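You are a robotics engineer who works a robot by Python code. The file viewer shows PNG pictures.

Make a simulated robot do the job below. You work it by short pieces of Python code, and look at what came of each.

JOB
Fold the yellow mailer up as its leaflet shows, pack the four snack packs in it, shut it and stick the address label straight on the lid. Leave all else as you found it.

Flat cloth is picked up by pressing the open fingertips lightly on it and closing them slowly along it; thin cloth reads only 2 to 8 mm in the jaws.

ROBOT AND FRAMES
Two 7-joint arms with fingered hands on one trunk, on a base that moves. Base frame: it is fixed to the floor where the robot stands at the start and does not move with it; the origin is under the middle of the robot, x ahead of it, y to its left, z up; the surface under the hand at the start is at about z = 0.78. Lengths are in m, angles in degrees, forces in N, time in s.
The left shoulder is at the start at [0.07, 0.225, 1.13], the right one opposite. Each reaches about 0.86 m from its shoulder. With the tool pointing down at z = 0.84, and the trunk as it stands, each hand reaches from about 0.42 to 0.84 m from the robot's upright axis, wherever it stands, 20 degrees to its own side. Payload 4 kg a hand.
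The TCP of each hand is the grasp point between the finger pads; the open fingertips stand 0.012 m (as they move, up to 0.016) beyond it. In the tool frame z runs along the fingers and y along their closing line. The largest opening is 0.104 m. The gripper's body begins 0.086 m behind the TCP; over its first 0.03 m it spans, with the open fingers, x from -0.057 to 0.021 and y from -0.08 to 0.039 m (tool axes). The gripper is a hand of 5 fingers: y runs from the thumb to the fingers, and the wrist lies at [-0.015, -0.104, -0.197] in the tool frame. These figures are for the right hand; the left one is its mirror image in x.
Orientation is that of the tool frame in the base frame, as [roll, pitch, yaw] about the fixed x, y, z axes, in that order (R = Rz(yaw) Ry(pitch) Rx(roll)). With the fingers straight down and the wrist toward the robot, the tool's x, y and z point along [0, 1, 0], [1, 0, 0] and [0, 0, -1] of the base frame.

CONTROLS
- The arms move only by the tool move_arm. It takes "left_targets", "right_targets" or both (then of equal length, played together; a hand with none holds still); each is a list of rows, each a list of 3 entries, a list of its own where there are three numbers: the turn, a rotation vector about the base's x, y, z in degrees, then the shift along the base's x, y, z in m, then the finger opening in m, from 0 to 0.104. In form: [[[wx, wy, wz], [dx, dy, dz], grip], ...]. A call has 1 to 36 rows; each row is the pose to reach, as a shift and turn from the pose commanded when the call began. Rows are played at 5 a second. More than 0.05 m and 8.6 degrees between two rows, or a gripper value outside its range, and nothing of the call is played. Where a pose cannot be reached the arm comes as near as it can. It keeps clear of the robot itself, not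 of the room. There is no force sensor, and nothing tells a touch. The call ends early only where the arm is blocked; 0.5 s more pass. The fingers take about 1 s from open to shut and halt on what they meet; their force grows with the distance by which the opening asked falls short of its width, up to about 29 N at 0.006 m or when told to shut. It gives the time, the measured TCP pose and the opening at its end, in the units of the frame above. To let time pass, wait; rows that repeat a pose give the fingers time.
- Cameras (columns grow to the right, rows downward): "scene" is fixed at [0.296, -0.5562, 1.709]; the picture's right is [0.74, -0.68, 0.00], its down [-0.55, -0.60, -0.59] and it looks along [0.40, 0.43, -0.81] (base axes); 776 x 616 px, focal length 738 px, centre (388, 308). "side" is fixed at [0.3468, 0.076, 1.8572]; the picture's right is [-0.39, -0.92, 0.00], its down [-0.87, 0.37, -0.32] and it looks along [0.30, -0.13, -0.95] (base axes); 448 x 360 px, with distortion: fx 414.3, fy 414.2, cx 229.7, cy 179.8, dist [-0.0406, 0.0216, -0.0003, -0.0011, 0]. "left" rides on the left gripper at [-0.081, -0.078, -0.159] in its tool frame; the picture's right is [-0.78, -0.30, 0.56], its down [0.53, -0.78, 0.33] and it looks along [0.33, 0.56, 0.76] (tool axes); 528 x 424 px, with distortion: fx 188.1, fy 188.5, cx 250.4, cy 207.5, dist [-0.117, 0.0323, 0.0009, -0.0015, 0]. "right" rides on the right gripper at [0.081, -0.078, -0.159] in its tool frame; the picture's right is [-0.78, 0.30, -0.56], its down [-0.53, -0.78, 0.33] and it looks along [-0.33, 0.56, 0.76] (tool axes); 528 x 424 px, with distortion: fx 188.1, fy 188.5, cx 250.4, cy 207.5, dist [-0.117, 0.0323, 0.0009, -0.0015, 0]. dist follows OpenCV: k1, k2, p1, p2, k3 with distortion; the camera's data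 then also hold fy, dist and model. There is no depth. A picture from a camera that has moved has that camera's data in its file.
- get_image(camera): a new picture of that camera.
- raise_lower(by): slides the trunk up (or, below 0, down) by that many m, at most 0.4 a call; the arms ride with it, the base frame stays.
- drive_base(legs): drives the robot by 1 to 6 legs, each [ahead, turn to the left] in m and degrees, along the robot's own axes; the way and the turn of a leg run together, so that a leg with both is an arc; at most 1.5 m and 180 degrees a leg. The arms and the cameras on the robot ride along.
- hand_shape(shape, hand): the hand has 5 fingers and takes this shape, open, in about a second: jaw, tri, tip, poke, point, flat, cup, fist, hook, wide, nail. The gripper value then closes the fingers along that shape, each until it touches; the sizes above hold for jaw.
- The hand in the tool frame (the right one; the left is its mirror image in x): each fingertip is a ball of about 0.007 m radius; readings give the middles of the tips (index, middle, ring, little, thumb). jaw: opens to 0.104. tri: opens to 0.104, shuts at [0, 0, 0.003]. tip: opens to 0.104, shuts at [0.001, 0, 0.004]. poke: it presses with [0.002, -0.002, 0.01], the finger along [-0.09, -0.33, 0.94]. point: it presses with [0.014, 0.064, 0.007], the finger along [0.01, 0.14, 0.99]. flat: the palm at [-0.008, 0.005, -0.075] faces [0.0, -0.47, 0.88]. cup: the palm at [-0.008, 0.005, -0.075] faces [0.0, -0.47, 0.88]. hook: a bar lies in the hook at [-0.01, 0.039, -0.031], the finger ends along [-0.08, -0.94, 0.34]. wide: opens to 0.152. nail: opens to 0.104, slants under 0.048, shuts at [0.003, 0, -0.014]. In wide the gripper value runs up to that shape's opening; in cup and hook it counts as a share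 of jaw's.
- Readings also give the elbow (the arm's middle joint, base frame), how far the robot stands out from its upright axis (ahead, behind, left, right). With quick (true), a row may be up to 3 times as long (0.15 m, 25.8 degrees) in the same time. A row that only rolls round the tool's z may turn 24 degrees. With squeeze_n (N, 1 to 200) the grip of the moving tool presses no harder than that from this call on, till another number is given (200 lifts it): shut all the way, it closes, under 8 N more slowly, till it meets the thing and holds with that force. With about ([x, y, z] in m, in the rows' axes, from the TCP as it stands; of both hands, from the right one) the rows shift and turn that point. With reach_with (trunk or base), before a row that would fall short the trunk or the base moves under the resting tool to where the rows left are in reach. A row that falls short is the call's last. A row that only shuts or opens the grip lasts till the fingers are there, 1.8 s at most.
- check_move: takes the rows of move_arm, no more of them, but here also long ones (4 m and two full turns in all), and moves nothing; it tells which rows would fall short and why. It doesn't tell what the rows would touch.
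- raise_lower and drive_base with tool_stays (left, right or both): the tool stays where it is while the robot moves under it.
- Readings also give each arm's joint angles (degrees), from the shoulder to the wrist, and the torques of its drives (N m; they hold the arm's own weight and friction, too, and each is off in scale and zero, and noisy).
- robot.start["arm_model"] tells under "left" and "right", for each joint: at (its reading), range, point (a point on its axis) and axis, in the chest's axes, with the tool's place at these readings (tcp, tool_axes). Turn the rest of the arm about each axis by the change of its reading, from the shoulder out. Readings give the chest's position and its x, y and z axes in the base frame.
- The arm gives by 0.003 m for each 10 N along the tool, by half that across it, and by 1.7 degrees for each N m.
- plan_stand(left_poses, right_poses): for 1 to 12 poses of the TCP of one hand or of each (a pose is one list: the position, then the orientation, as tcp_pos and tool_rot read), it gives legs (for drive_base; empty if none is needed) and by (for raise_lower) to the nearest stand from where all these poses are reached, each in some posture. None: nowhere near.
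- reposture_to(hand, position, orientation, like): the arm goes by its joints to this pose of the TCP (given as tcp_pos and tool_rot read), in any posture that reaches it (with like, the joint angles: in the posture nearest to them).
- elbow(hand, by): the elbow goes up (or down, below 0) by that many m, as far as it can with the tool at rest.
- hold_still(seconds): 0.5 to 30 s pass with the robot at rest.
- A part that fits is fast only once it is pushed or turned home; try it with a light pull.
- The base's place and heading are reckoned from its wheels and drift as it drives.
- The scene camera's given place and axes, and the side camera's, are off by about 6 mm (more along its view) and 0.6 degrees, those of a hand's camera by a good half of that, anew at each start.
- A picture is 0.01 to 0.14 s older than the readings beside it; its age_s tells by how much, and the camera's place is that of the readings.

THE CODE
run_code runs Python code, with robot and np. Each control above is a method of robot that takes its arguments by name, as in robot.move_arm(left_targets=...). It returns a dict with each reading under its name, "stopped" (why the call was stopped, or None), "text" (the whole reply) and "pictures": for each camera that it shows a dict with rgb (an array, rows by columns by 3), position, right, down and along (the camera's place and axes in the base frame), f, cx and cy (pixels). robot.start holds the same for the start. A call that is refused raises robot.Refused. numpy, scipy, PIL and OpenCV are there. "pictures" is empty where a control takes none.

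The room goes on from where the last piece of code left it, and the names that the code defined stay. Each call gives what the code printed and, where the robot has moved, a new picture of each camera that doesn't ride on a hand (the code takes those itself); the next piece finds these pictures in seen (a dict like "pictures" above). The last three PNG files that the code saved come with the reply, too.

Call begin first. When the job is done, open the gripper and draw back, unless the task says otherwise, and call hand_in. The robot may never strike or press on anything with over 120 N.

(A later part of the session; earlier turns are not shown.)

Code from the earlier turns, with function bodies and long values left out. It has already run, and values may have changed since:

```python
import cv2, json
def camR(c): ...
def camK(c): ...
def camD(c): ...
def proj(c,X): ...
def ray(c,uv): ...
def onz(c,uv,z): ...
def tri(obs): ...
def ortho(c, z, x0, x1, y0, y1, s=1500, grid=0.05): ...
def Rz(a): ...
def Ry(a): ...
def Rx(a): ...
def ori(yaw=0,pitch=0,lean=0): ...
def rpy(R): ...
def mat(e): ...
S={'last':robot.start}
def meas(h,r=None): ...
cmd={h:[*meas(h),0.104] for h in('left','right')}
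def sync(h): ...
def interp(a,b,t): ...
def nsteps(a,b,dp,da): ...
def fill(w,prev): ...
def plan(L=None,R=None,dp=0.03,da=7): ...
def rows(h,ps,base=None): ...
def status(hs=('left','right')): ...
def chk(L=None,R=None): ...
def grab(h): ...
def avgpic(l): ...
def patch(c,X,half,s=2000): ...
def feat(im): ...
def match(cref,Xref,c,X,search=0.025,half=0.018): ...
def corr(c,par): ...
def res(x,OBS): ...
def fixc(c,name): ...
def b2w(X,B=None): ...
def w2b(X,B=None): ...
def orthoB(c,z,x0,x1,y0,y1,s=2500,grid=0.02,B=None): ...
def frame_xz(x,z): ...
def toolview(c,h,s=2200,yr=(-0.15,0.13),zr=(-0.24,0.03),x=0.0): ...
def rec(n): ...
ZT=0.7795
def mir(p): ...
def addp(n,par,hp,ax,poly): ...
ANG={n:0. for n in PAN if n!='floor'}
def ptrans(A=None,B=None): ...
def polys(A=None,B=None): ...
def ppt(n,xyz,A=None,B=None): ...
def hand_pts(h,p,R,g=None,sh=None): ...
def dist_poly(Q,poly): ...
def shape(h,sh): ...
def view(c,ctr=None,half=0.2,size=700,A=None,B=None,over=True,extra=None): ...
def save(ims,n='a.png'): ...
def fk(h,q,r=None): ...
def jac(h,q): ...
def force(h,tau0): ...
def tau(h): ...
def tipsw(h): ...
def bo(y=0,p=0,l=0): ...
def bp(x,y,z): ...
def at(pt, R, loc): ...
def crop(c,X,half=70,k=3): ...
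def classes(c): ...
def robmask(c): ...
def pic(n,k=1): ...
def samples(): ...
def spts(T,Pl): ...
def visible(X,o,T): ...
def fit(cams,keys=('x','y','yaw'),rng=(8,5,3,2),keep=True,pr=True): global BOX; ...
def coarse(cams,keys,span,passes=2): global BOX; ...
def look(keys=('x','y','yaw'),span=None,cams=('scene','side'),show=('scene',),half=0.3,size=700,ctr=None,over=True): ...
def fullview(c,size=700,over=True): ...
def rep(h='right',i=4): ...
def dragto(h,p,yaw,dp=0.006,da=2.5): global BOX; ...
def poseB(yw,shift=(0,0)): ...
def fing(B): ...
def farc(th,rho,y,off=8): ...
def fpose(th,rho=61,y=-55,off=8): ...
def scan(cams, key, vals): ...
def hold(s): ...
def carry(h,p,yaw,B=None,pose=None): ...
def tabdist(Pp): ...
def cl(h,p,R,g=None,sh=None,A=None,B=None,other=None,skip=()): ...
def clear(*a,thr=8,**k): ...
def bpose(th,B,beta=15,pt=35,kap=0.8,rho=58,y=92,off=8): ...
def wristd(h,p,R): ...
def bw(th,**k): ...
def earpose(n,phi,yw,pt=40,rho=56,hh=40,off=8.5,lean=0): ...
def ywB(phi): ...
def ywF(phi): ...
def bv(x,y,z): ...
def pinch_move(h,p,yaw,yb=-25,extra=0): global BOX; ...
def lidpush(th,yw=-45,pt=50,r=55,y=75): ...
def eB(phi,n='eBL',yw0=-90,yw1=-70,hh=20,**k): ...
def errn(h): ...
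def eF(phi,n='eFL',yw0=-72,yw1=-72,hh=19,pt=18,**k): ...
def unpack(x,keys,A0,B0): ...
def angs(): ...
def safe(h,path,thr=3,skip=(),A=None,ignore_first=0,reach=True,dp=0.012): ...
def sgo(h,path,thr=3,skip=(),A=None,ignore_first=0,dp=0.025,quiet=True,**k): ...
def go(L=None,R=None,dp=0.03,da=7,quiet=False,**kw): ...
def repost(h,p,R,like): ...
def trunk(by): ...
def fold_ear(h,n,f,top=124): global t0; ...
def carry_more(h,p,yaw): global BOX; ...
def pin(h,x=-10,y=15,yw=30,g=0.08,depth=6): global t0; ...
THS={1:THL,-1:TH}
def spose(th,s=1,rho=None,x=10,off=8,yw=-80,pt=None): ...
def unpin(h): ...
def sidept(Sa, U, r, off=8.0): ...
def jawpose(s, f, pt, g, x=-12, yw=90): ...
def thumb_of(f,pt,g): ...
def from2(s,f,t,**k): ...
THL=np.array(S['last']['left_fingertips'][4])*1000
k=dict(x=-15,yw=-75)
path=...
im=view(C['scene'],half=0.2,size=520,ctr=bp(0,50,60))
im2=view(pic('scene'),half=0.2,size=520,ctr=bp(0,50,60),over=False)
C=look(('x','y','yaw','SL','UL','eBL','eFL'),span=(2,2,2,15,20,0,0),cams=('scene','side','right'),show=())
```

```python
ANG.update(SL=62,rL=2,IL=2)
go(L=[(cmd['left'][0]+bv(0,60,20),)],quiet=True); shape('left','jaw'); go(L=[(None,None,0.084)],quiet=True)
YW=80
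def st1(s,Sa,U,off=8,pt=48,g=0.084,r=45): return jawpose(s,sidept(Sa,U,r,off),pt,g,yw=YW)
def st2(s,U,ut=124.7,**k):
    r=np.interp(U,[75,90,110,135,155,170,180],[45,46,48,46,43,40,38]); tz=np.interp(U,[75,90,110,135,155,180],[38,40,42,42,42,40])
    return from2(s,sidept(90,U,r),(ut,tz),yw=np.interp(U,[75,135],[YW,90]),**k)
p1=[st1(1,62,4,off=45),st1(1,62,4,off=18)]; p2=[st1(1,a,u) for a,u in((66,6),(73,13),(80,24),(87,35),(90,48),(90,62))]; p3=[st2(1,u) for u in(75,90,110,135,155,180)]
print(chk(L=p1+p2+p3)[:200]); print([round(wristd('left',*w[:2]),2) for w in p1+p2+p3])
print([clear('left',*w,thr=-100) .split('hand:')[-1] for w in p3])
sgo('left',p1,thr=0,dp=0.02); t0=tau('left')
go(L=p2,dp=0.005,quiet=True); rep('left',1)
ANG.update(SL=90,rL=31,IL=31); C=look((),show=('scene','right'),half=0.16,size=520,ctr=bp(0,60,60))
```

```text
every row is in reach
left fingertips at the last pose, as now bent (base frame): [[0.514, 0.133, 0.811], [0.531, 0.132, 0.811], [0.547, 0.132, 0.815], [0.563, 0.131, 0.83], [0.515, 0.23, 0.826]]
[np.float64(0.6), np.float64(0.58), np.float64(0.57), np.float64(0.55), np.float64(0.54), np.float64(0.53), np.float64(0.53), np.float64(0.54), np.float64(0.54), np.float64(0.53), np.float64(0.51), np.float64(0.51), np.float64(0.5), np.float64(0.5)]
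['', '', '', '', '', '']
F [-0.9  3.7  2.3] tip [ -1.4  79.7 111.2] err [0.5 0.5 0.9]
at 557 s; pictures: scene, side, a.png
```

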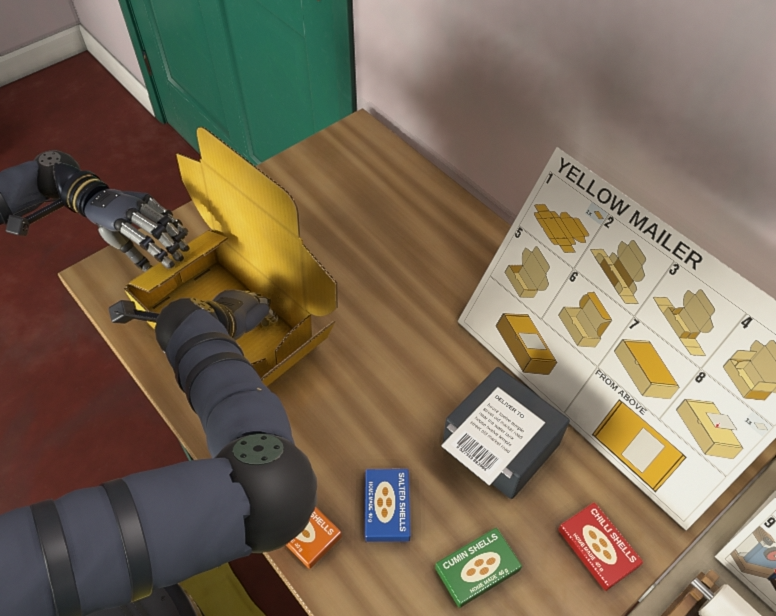

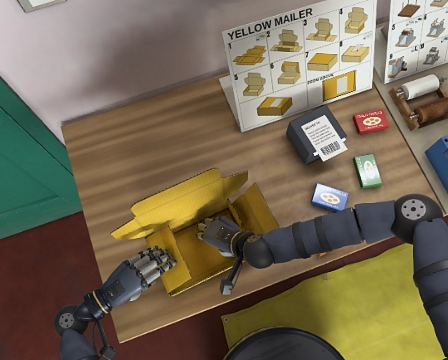

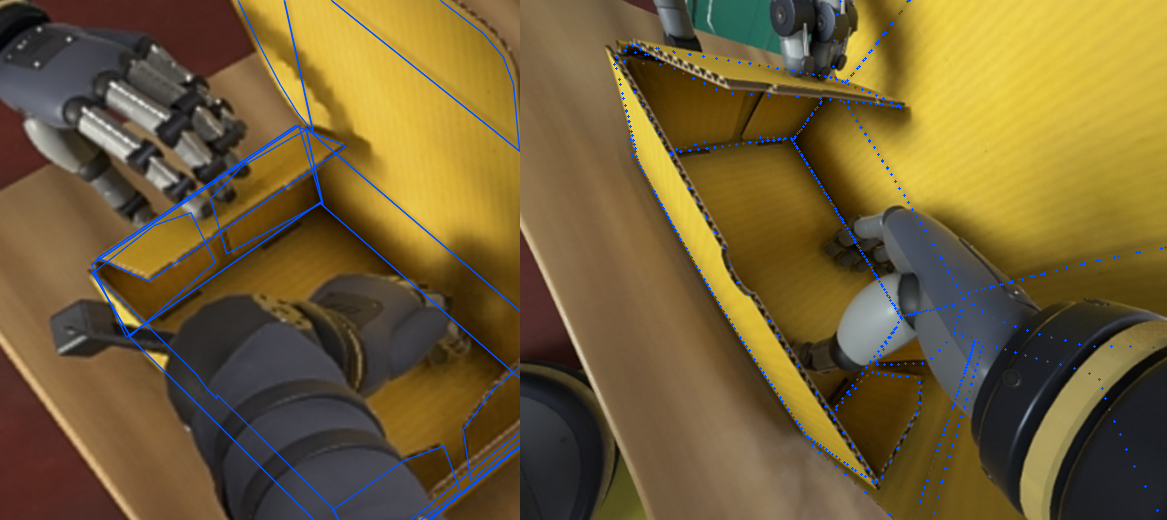

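```python
_plan0=plan
def plan(L=None,R=None,dp=0.03,da=7):
    out=_plan0(L,R,dp,da)
    for h in out:
        g=cmd[h][2]; fin=out[h][-1][2]
        for p in out[h]:
            if abs(p[2]-g)>=0.0032: g=p[2] if abs(p[2]-fin)>=0.0032 else fin
            p[2]=g
    return out
def tipsb(h): return np.round(w2b(tipsw(h))*1000,0)[[0,1,2,4],1:].tolist()
for U in(75,90,105,120,135):
    go(L=[st2(1,U-7),st2(1,U)] if U>75 else [st2(1,U)],dp=0.004,da=3,quiet=True); print(U,'g %.3f'%cmd['left'][2],S['last']['left_finger_gap'],tipsb('left'),'err',np.round((meas('left')[0]-cmd['left'][0])*1000,1))
    if errn('left')>4.5: break
ANG.update(SL=90,rL=U/2,IL=U/2,eBL=90,eFL=90); C=look((),show=('scene','right'),half=0.16,size=520,ctr=bp(0,60,60))
```

```text
75 g 0.068 0.071 [[68.0, 104.0], [72.0, 101.0], [77.0, 104.0], [127.0, 36.0]] err [-1.1 -1.   1.4]
90 g 0.063 0.0607 [[65.0, 89.0], [67.0, 90.0], [75.0, 89.0], [126.0, 42.0]] err [ 0.7 -0.6  1.6]
105 g 0.056 0.0516 [[64.0, 73.0], [64.0, 74.0], [71.0, 76.0], [123.0, 42.0]] err [ 0.4 -1.  -0. ]
120 g 0.049 0.0459 [[66.0, 61.0], [66.0, 62.0], [70.0, 65.0], [123.0, 43.0]] err [-0.1 -0.2 -0.5]
135 g 0.040 0.0393 [[72.0, 50.0], [71.0, 51.0], [75.0, 54.0], [124.0, 43.0]] err [-0.2 -0.2 -0.6]
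at 564 s; pictures: scene, side, a.png
```

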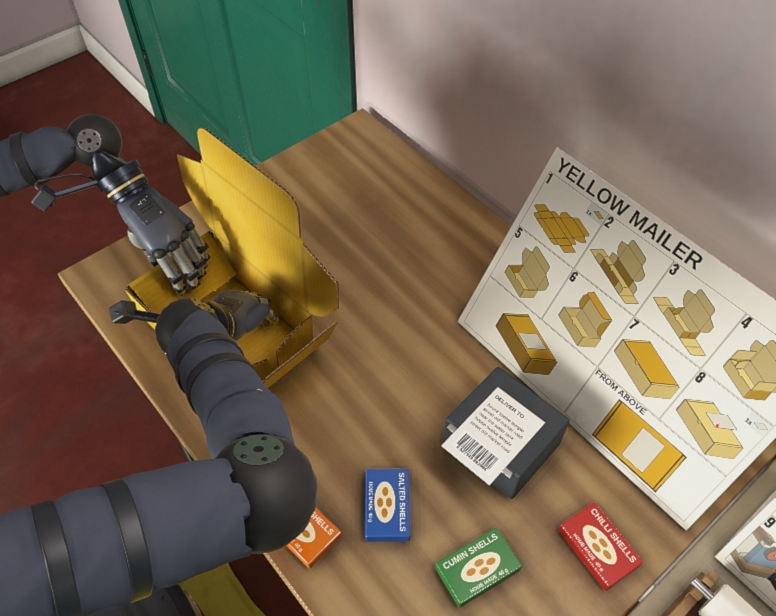

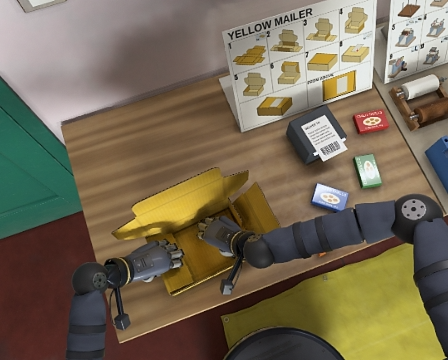

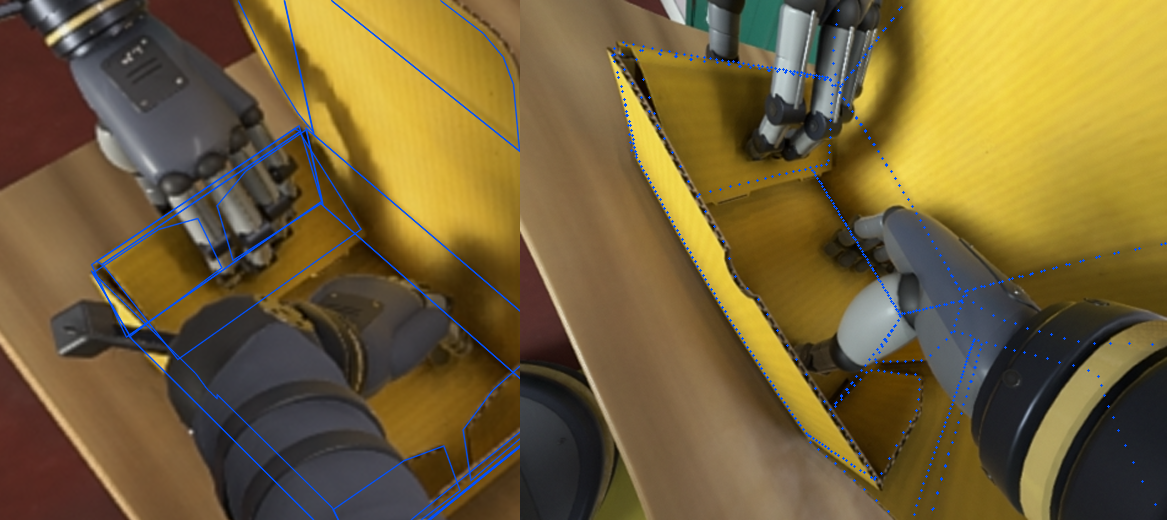

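```python
ims=[]
for U in(150,162,171,180):
    go(L=[st2(1,U)],dp=0.003,da=3,quiet=True); print(U,'g %.3f'%cmd['left'][2],S['last']['left_finger_gap'],tipsb('left'),'err',np.round((meas('left')[0]-cmd['left'][0])*1000,1))
    if U>155: ims.append(crop(pic('right'),bp(0,105,35),75,3))
    if errn('left')>4.5: break
save(ims)
```

```text
150 g 0.030 0.0305 [[83.0, 43.0], [82.0, 44.0], [82.0, 48.0], [123.0, 44.0]] err [0.4 1.1 0.1]
162 g 0.022 0.0227 [[93.0, 40.0], [90.0, 40.0], [89.0, 44.0], [124.0, 44.0]] err [-1.5  1.6  0.5]
171 g 0.016 0.0203 [[94.0, 40.0], [91.0, 40.0], [91.0, 43.0], [123.0, 44.0]] err [ 0.5 -1.   1.7]
180 g 0.010 0.018 [[93.0, 41.0], [93.0, 41.0], [95.0, 46.0], [124.0, 45.0]] err [-0.4 -3.2  3.9]
at 568 s; pictures: scene, side, a.png
```

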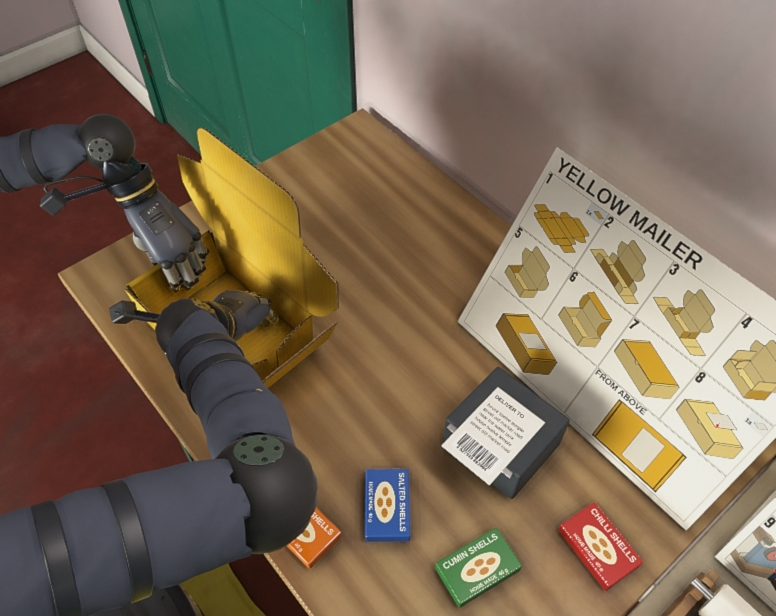

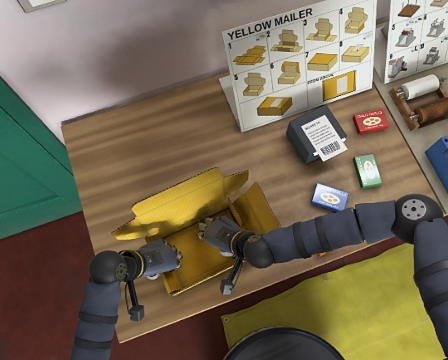

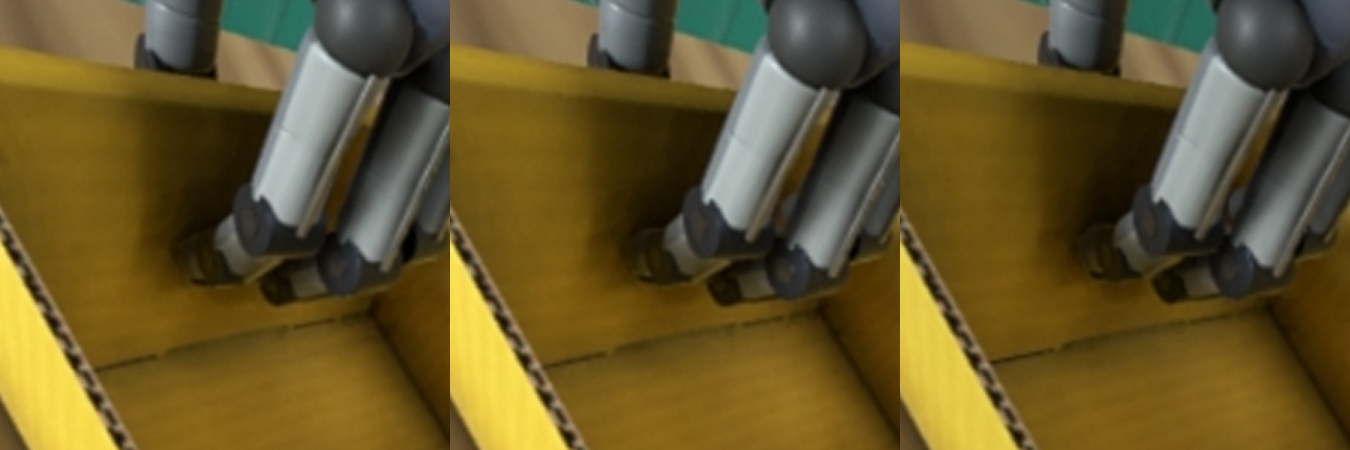

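```python
def pz(s,uf,z,ut=124.7,x=-12,zt=None): return from2(s,(uf,z),(ut,z if zt is None else zt),x=x)
def rp(h='left'): print('g %.3f'%cmd[h][2],S['last'][h+'_finger_gap'],tipsb(h),'err',np.round((meas(h)[0]-cmd[h][0])*1000,1))
go(L=[pz(1,80,41)],dp=0.004,quiet=True); rp()
go(L=[pz(1,78,28),pz(1,80,17)],dp=0.004,quiet=True); rp()
ims=[]
for uf in(88,95,102):
    go(L=[pz(1,uf,17)],dp=0.003,quiet=True); rp(); ims.append(crop(pic('right'),bp(0,105,35),75,3))
save(ims)
```

```text
g 0.031 0.0346 [[76.0, 43.0], [76.0, 44.0], [79.0, 46.0], [125.0, 43.0]] err [ 0.5 -1.6  1.1]
g 0.031 0.0309 [[79.0, 20.0], [79.0, 20.0], [83.0, 24.0], [126.0, 20.0]] err [0.9 0.1 2.4]
g 0.023 0.0247 [[89.0, 18.0], [88.0, 18.0], [89.0, 20.0], [122.0, 19.0]] err [0.4 0.2 0.1]
g 0.016 0.0177 [[100.0, 17.0], [99.0, 18.0], [99.0, 22.0], [119.0, 19.0]] err [ 0.4  1.7 -1.8]
g 0.009 0.0114 [[101.0, 19.0], [100.0, 19.0], [100.0, 22.0], [121.0, 19.0]] err [-0.2 -0.4  0.6]
at 575 s; pictures: scene, side, a.png
```

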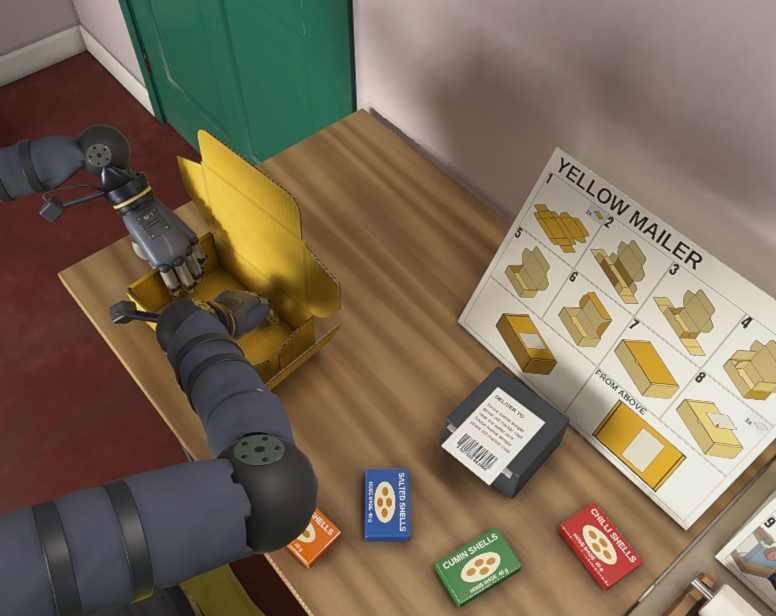

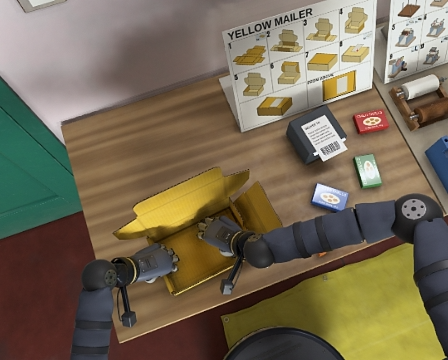

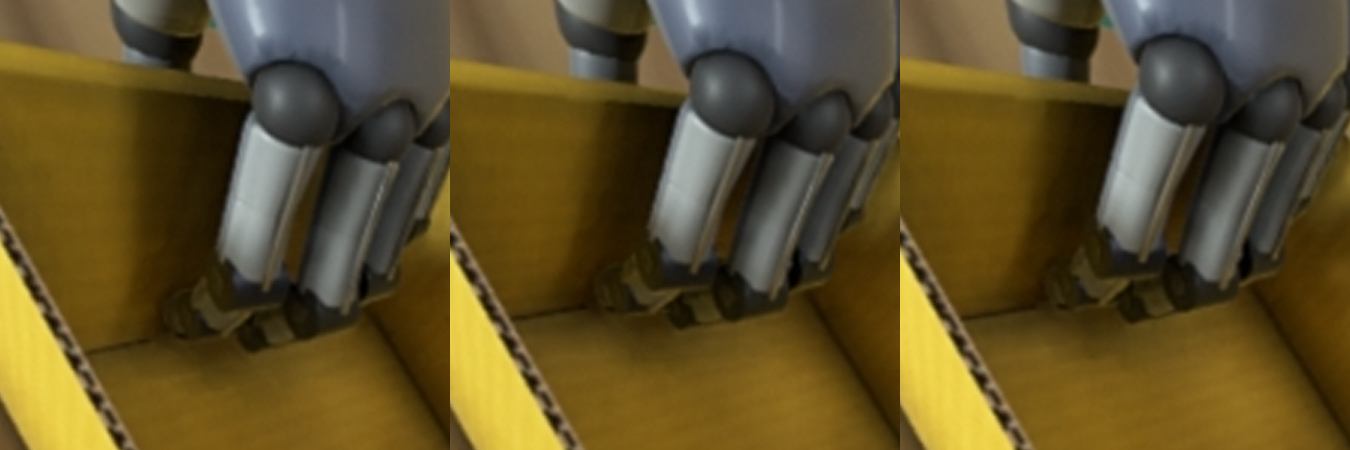

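```python
go(L=[(bp(-12,111,21),bo(-90,0),0.003)],dp=0.003,quiet=True); rp()
go(L=[(None,None,0.04)],quiet=True); go(L=[(bp(-12,111,110),),(bp(-20,150,150),bo(-70,10))],dp=0.015,quiet=True)
ANG.update(SL=90,rL=90,IL=90,eBL=90,eFL=90,B=88,F=88)
C=look(('x','y','yaw','B','F','lid'),span=(4,4,2,3,0,3),cams=('scene','side','right'),show=())
C['left']=pic('left')
save([view(C['scene'],half=0.14,size=520,ctr=bp(0,60,40),over=False),cv2.resize(crop(C['right'],bp(0,105,35),90,3),(520,520)),cv2.resize(crop(C['left'],bp(0,105,35),110,3),(520,520))])
```

```text
g 0.003 0.0098 [[102.0, 20.0], [101.0, 20.0], [101.0, 23.0], [120.0, 20.0]] err [-0.6  1.4  1.5]
fit [0.5347 0.0652] yaw 3.6 {'B': 88.9, 'F': 88.7, 'lid': -3.8} med 0.50 n 1499
at 580 s; pictures: scene, side, a.png
```

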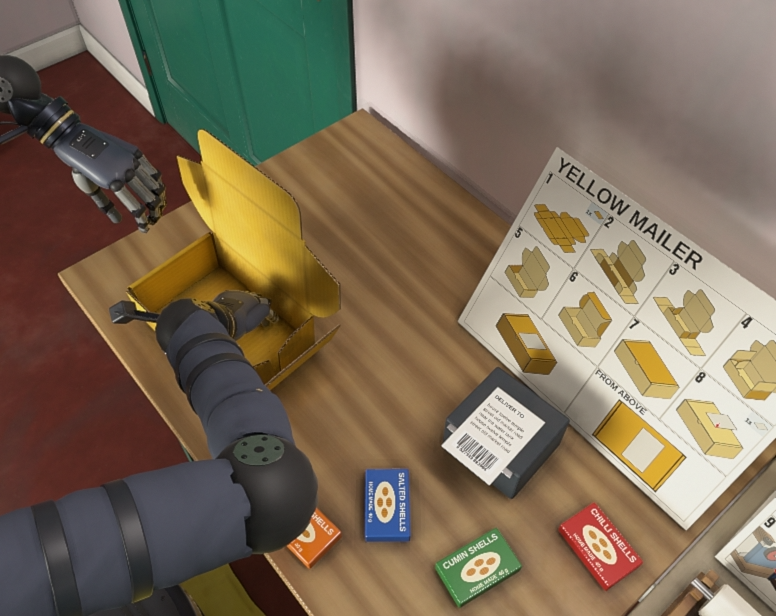

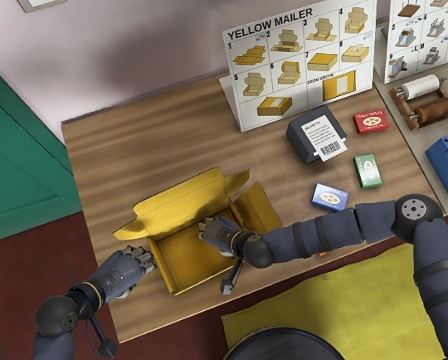

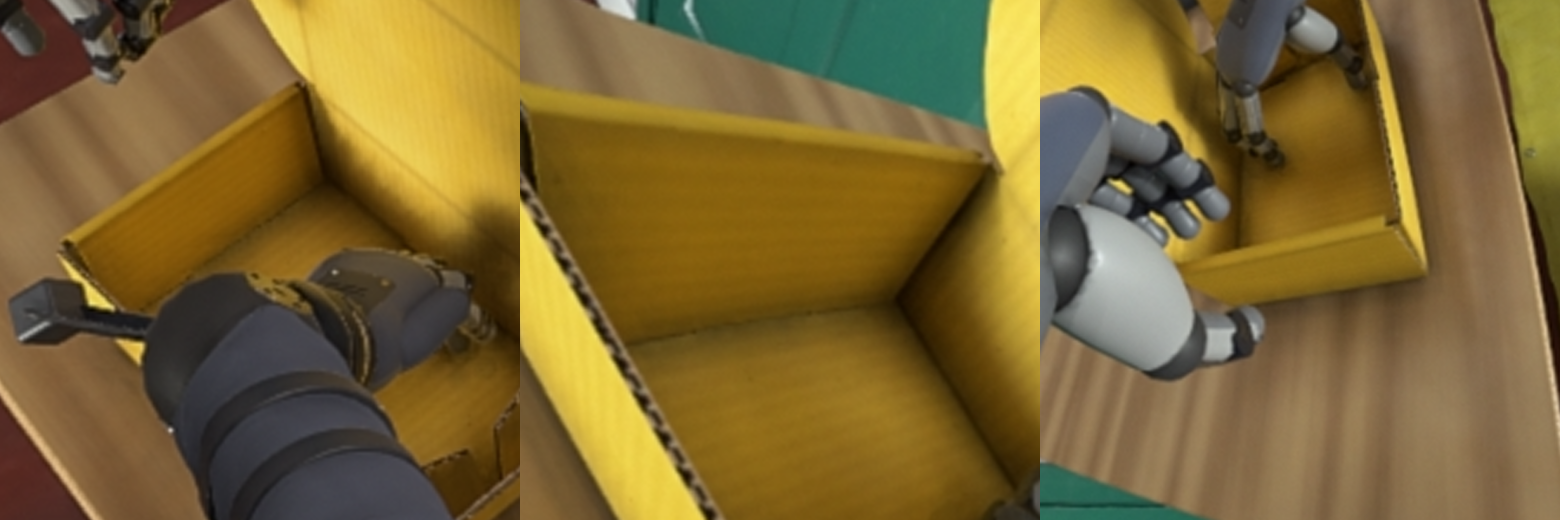

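```python
c=pic('right',3)
im=np.array(orthoB(c,0.0025,-0.08,0.09,0.05,0.13,s=6000,grid=0.01)).astype(float)
im=np.clip(im*1.7,0,255).astype(np.uint8)
im2=np.array(orthoB(c,0.076,-0.08,0.09,0.07,0.15,s=6000,grid=0.01))
save([im,im2])
```

```text
at 580 s; pictures: a.png
```

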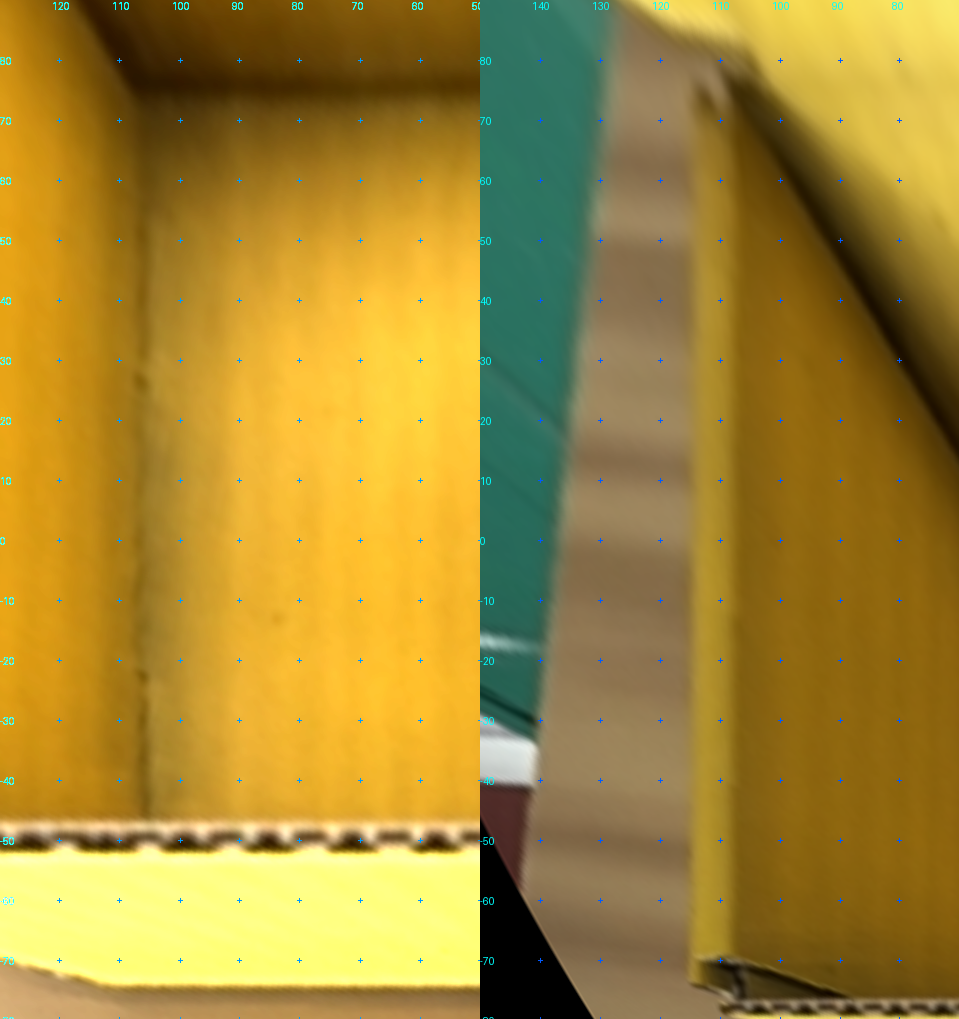

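```python
unpin('right'); sgo('right',[(bp(-30,-40,170),),(bp(-40,-150,200),bo(50,10)),(bp(-25,-290,170),bo(70,35),0.084)],thr=2)
C=look(('x','y','yaw','B','F','lid','SR','UR'),cams=('scene','side','right'),show=()); angs()
sgo('left',[(bp(-25,60,140),bo(-30,0),0.06)])
pin('left',y=35,depth=7)
ANG.update(SR=62,rR=2,IR=2)
C=look(('x','y','yaw','B','F','lid','SR'),cams=('scene','side','left'),show=()); angs()
p1=[st1(-1,62,4,off=45),st1(-1,62,4,off=18)]; p2=[st1(-1,a,u) for a,u in((66,6),(73,13),(80,24),(87,35),(90,48),(90,62))]; p3=[st2(-1,u) for u in(75,90,110,135,155,180)]
print(chk(R=p1+p2+p3)[:100]); print([round(float(hand_pts('right',*w)[0][:,2].min()-ZT),3) for w in p1])
print([w2b(hand_pts('right',*w)[0][hand_pts('right',*w)[0][:,2].argmin()])*1000 for w in p1],[hand_pts('right',*w)[0][hand_pts('right',*w)[0][:,2].argmin()] for w in p1])
```

```text
fit [0.5348 0.065 ] yaw 3.6 {'B': 92.2, 'F': 86.7, 'lid': -8.4, 'SR': 66.1} med 0.63 n 2082
{'F': 87, 'B': 92, 'lid': -8, 'eBL': 90, 'eFL': 90, 'SL': 90, 'rL': 90, 'IL': 90, 'DL': -4, 'eBR': 87, 'eFR': 86, 'SR': 66, 'rR': -3, 'IR': -3}
pin [-1.0511  0.3858 12.771 ] 8.088059876843554
fit [0.5356 0.0661] yaw 3.6 {'B': 85.8, 'F': 86.4, 'lid': 0.7, 'SR': 62.1} med 0.52 n 1641
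{'F': 86, 'B': 86, 'lid': 1, 'eBL': 90, 'eFL': 90, 'SL': 90, 'rL': 90, 'IL': 90, 'DL': -4, 'eBR': 87, 'eFR': 86, 'SR': 62, 'rR': 2, 'IR': 2}
every row is in reach
right fingertips at the last pose, as now bent (base frame): [[0.522, 0.001, 0
[0.024, 0.035]
[array([ -23.6047, -279.301 ,   23.5956]), array([ -23.6047, -254.6353,   34.5775])] [array([ 0.5296, -0.2142,  0.8031]), array([ 0.528 , -0.1896,  0.8141])]
at 592 s; pictures: scene, side
```

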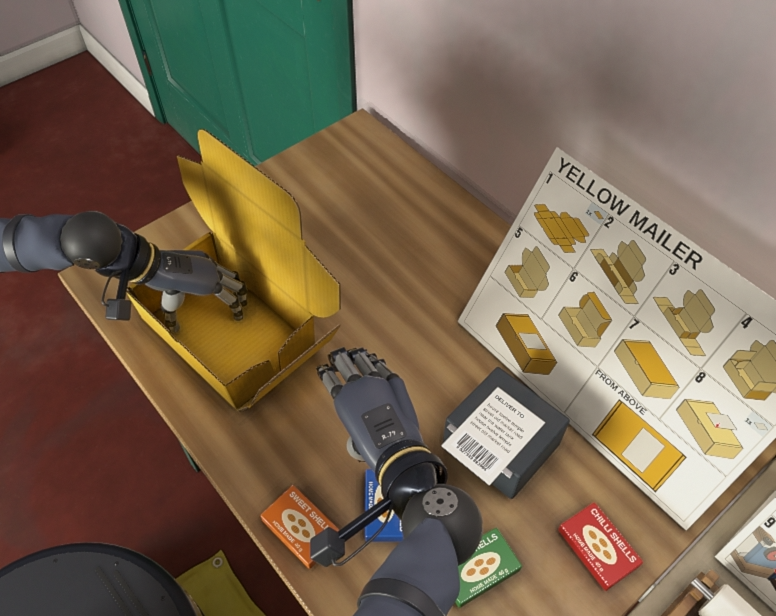

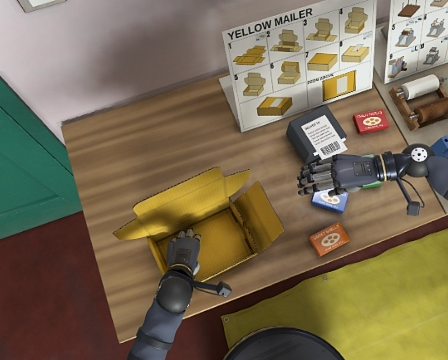

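```python
p1=[st1(-1,62,4,off=40,pt=36),st1(-1,62,4,off=20,pt=42)]
print([hand_pts('right',*w)[0][hand_pts('right',*w)[0][:,2].argmin()] for w in p1])
sgo('right',p1,thr=-2,dp=0.015); t0=tau('right')
go(R=p2,dp=0.005,quiet=True); rp('right')
ims=[crop(pic('left'),bp(0,-105,45),110,2)]
for U in(75,90,105,120,135):
    go(R=[st2(-1,U-7),st2(-1,U)] if U>75 else [st2(-1,U)],dp=0.004,da=3,quiet=True); print(U,end=' '); rp('right')
    if U in(105,135): ims.append(crop(pic('left'),bp(0,-105,45),110,2))
    if errn('right')>4.5: break
save(ims)
```

```text
[array([ 0.5278, -0.223 ,  0.8206]), array([ 0.5274, -0.1985,  0.8206])]
g 0.084 0.0847 [[-76.0, 110.0], [-80.0, 109.0], [-86.0, 112.0], [-144.0, 36.0]] err [ 0.5 -0.7  0.5]
75 g 0.068 0.0686 [[-67.0, 102.0], [-71.0, 102.0], [-77.0, 105.0], [-126.0, 39.0]] err [-1.   1.   1.8]
90 g 0.063 0.063 [[-63.0, 88.0], [-65.0, 89.0], [-71.0, 91.0], [-125.0, 39.0]] err [ 0.   0.9 -0.2]
105 g 0.056 0.0529 [[-63.0, 75.0], [-65.0, 76.0], [-71.0, 77.0], [-123.0, 44.0]] err [ 0.3 -0.6  0.7]
120 g 0.049 0.0476 [[-65.0, 61.0], [-66.0, 62.0], [-69.0, 65.0], [-126.0, 43.0]] err [0.4 0.5 0.7]
135 g 0.040 0.0406 [[-71.0, 51.0], [-71.0, 52.0], [-74.0, 53.0], [-123.0, 44.0]] err [ 0.5  1.7 -0.2]
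at 608 s; pictures: scene, side, a.png
```

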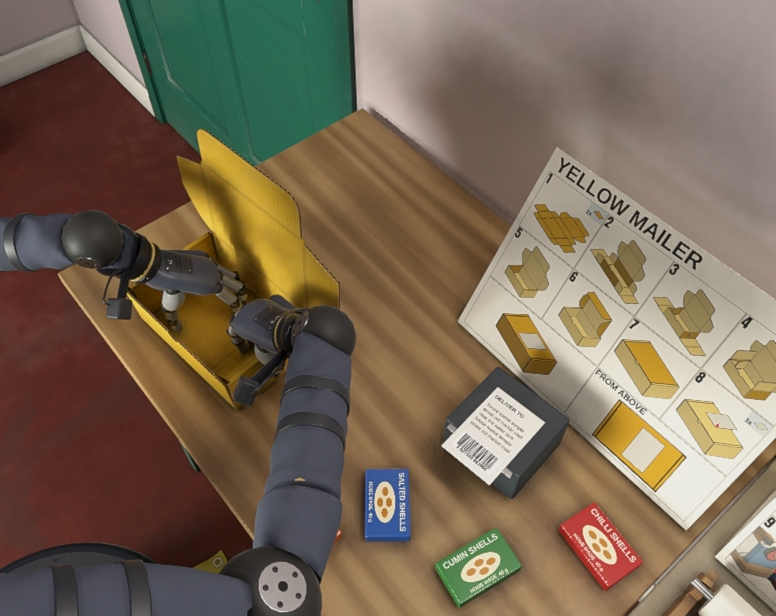

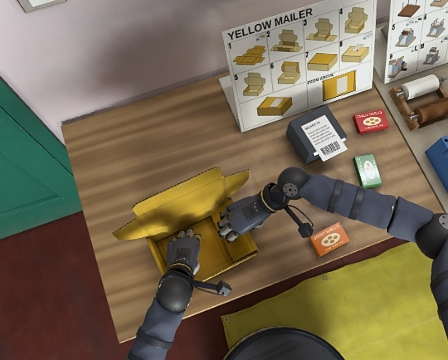

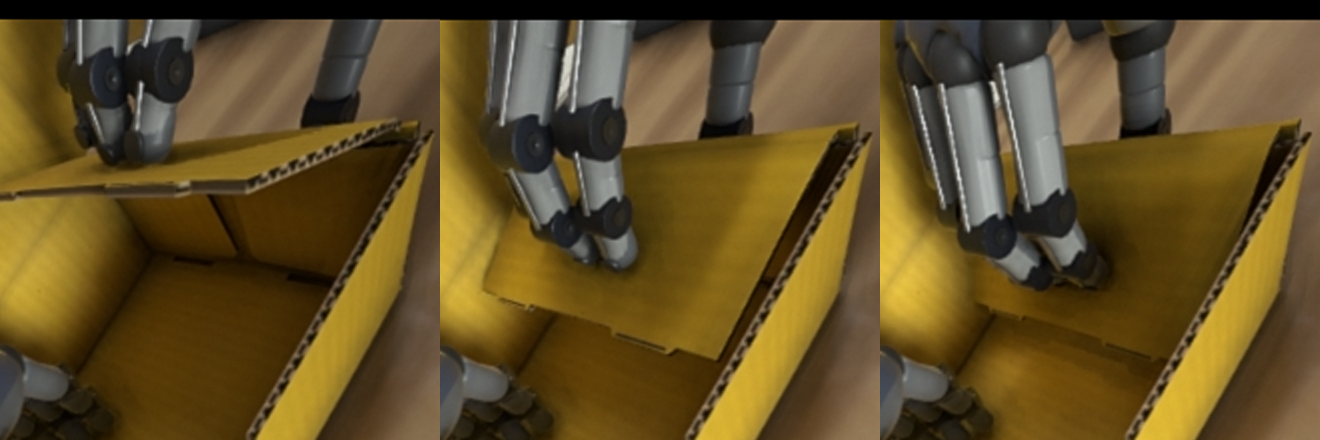

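```python
go(R=[pz(-1,76,40,zt=42),pz(-1,78,28),pz(-1,80,17)],dp=0.004,quiet=True); rp('right')
ims=[]
for uf in(88,95,102):
    go(R=[pz(-1,uf,17)],dp=0.003,quiet=True); rp('right')
    if uf!=95: ims.append(crop(pic('left'),bp(0,-105,35),75,3))
u=-np.mean(w2b(tipsw('right')[[1,4]])[:,1])*1000
go(R=[(bp(-12,-u-0.5,21),bo(90,0),0.003)],dp=0.003,quiet=True); rp('right')
go(R=[(None,None,0.04)],quiet=True); go(R=[(bp(-12,-u,110),),(bp(-20,-160,150),bo(70,10))],dp=0.015,quiet=True)
ANG.update(SR=90,rR=90,IR=90,eBR=90,eFR=90,B=88,F=88)
C=look(('x','y','yaw','B','F','lid'),span=(4,4,2,3,0,3),cams=('scene','side','left'),show=())
c=pic('left',3); ims.append(crop(c,bp(0,-105,35),75,3)); save(ims)
im=np.array(orthoB(c,0.0025,-0.07,0.085,-0.13,-0.07,s=5000,grid=0.01)).astype(float)
im2=np.array(orthoB(c,0.076,-0.07,0.085,-0.14,-0.08,s=5000,grid=0.01))
save([np.clip(im*1.7,0,255).astype(np.uint8),im2[:im.shape[0]]],'b.png')
```

```text
g 0.031 0.0296 [[-84.0, 21.0], [-83.0, 21.0], [-84.0, 23.0], [-123.0, 23.0]] err [-0.2 -0.4  3.4]
g 0.023 0.0239 [[-86.0, 19.0], [-85.0, 19.0], [-86.0, 22.0], [-122.0, 21.0]] err [-0.5  1.2  1.9]
g 0.016 0.0166 [[-102.0, 18.0], [-101.0, 18.0], [-99.0, 22.0], [-120.0, 20.0]] err [ 0.8 -2.5 -1.1]
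g 0.009 0.0105 [[-101.0, 18.0], [-101.0, 19.0], [-100.0, 21.0], [-120.0, 21.0]] err [1.2 1.7 0.4]
g 0.003 0.009 [[-100.0, 19.0], [-100.0, 19.0], [-99.0, 22.0], [-118.0, 20.0]] err [-1.   0.5  0.6]
fit [0.5347 0.0689] yaw 3.6 {'B': 87.4, 'F': 88.5, 'lid': -1.7} med 0.47 n 1306
at 618 s; pictures: scene, side, a.png, b.png
```

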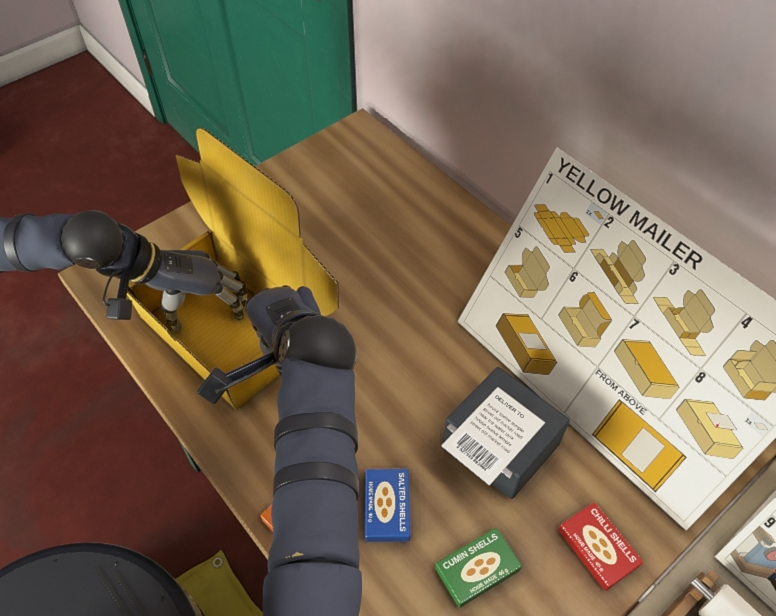

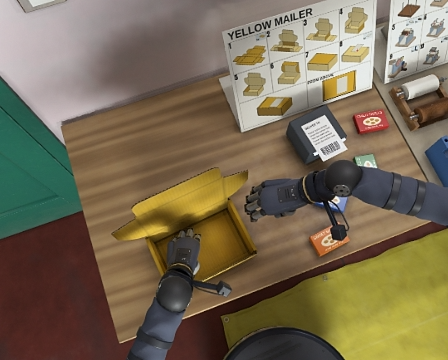

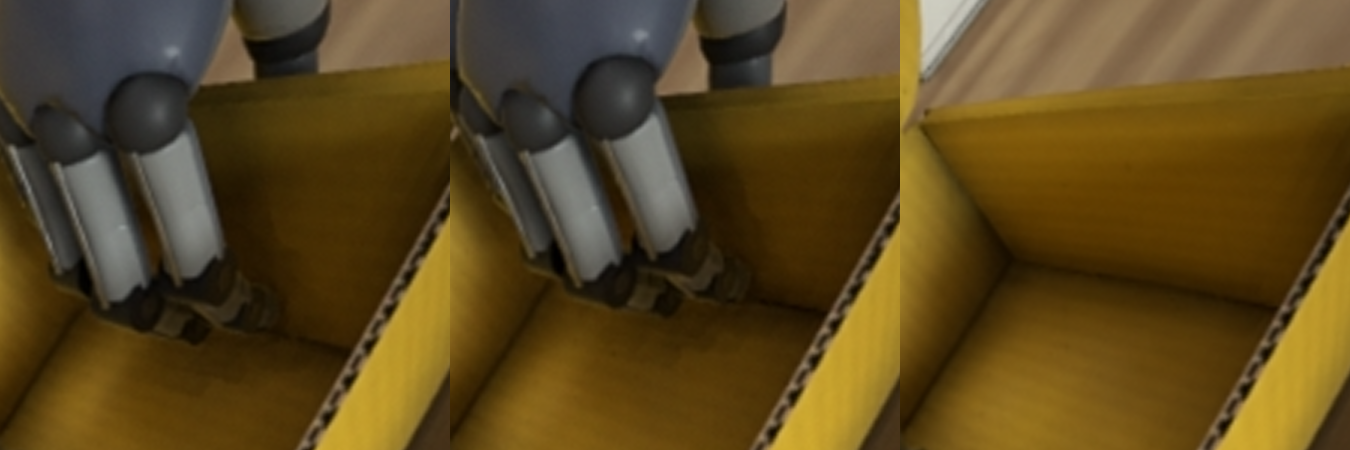

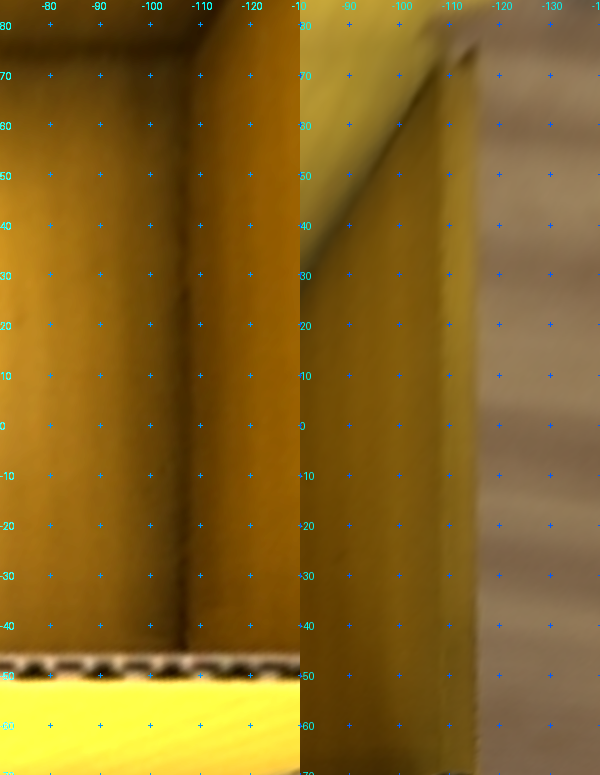

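```python
unpin('left'); sgo('left',[(bp(-40,60,150),),([0.45,0.38,1.0],ori(-40,10))])
PK=[]
for w in(([0.44,-0.18,0.94],ori(30,5)),([0.50,-0.46,0.93],ori(10,5)),([0.62,-0.46,0.99],ori(-5,25)),([0.48,-0.54,0.98],ori(20,5))):
    sgo('right',[w]); PK.append(pic('right',2))
sgo('right',[([0.40,-0.58,0.98],ori(10,5))])
sc=pic('scene',4); sd=pic('side',4)
save(np.vstack([np.hstack([c['rgb'] for c in PK[:2]]),np.hstack([c['rgb'] for c in PK[2:]])]),'a.png')
save([np.array(ortho(c,ZT+0.024,0.37,0.82,-0.60,-0.15,s=1700)) for c in(sc,sd)],'b.png')
```

```text
at 634 s; pictures: scene, side, a.png, b.png
```

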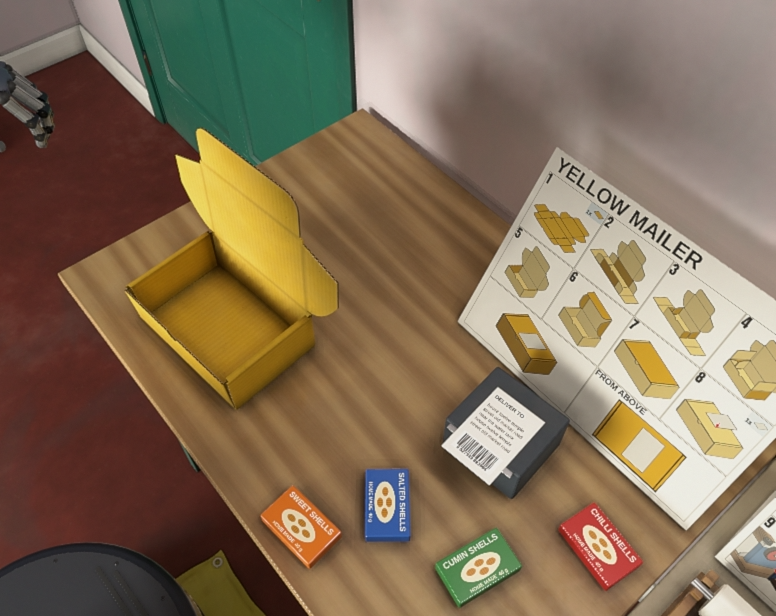

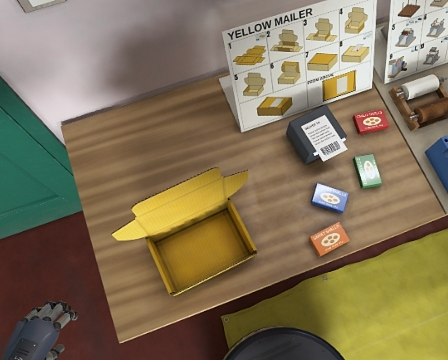

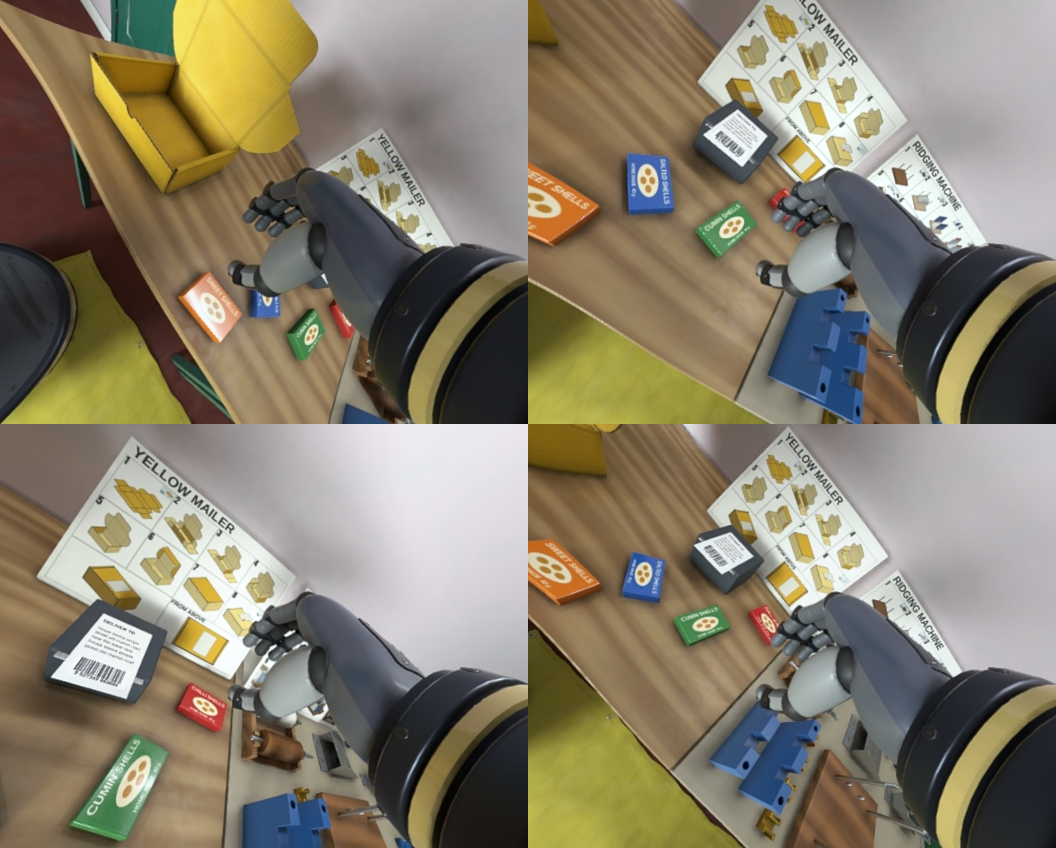

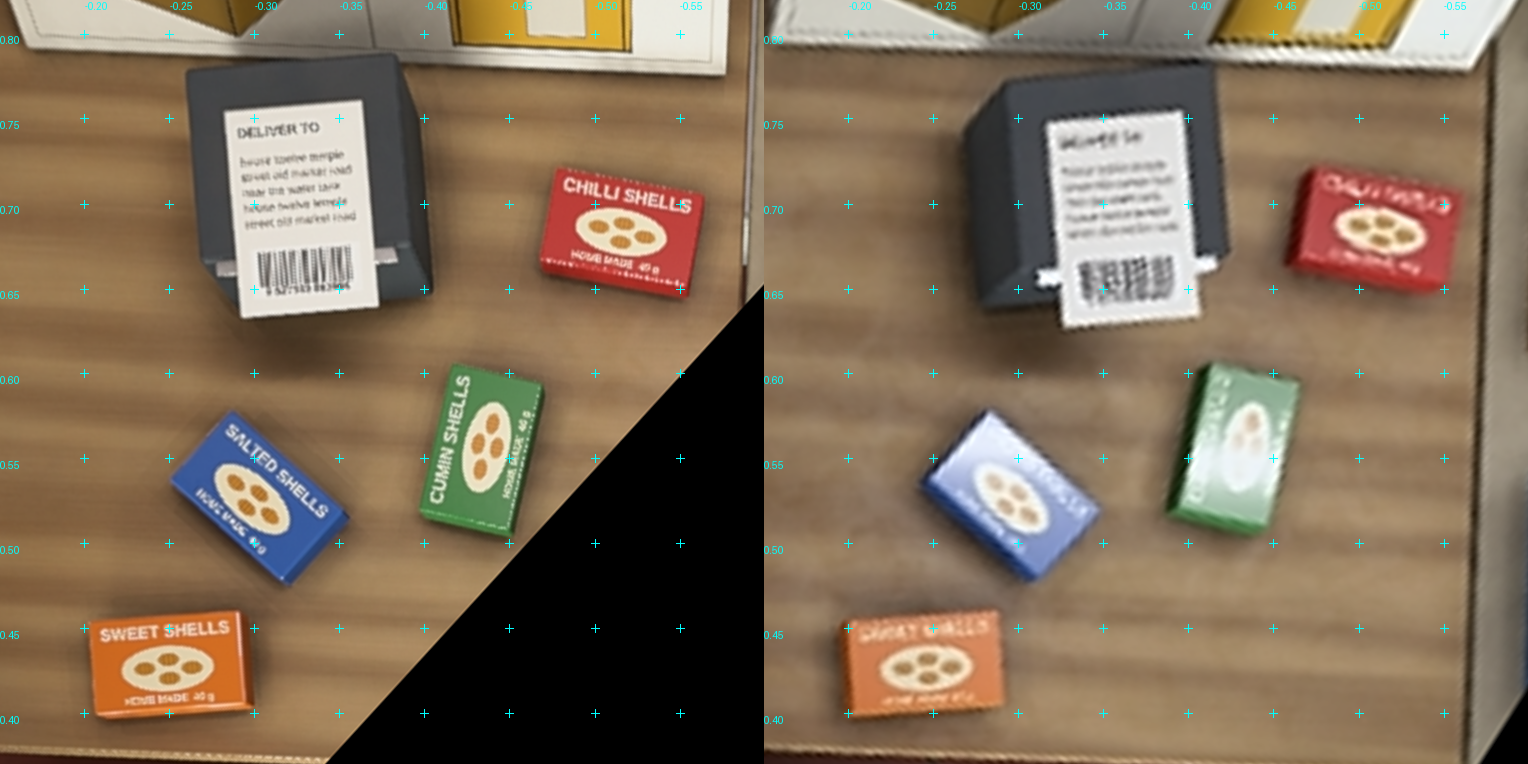

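```python
def height(X,cams,ref,zs,half=0.022):
    sc_=[]
    for z in zs:
        P=onz(ref,proj(ref,X),z); T=feat(patch(ref,P,half,1500)[0]); t=[]
        for c in cams: t.append(cv2.matchTemplate(feat(patch(c,P,half,1500)[0]),T,cv2.TM_CCOEFF_NORMED)[0,0])
        sc_.append(t)
    sc_=np.array(sc_); return [(round((zs[i]-ZT)*1000,1),round(float(sc_[i,k]),2)) for k,i in enumerate(sc_.argmax(0))]
PACK={'orange':[0.4294,-0.2485,4.2],'blue':[0.5285,-0.3006,-41.5],'green':[0.5576,-0.4335,78.2],'red':[0.687,-0.5165,-9.]}
for n,p in PACK.items(): print(n,str(height(np.array([p[0],p[1],ZT+0.024]),[sd]+PK,sc,ZT+np.arange(0.01,0.04,0.0005))).replace('np.float64',''))
for n,X in(('barcode',[0.658,-0.33]),('text',[0.74,-0.315])): print(n,str(height(np.array([*X,ZT+0.024]),[sd]+PK,sc,ZT+np.arange(0.03,0.11,0.0005),0.018)).replace('np.float64',''))
```

```text
orange [((19.5), 0.94), ((17.5), 0.51), ((18.5), 0.08), ((10.0), 0.0), ((17.0), 0.55)]
blue [((20.0), 0.74), ((19.5), 0.2), ((10.5), 0.96), ((10.0), 0.0), ((17.0), 0.94)]
green [((19.5), 0.58), ((20.0), 0.91), ((18.0), 0.94), ((22.0), 0.82), ((13.5), 0.97)]
red [((20.0), 0.93), ((10.0), 0.31), ((39.5), 0.02), ((17.5), 0.86), ((17.0), 0.89)]
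barcode [((75.0), 0.91), ((72.0), 0.43), ((73.5), 0.91), ((77.0), 0.94), ((73.5), 0.92)]
text [((73.5), 0.95), ((82.5), 0.28), ((73.5), 0.92), ((75.5), 0.96), ((73.5), 0.9)]
at 634 s; pictures: none, as the robot has not moved
```

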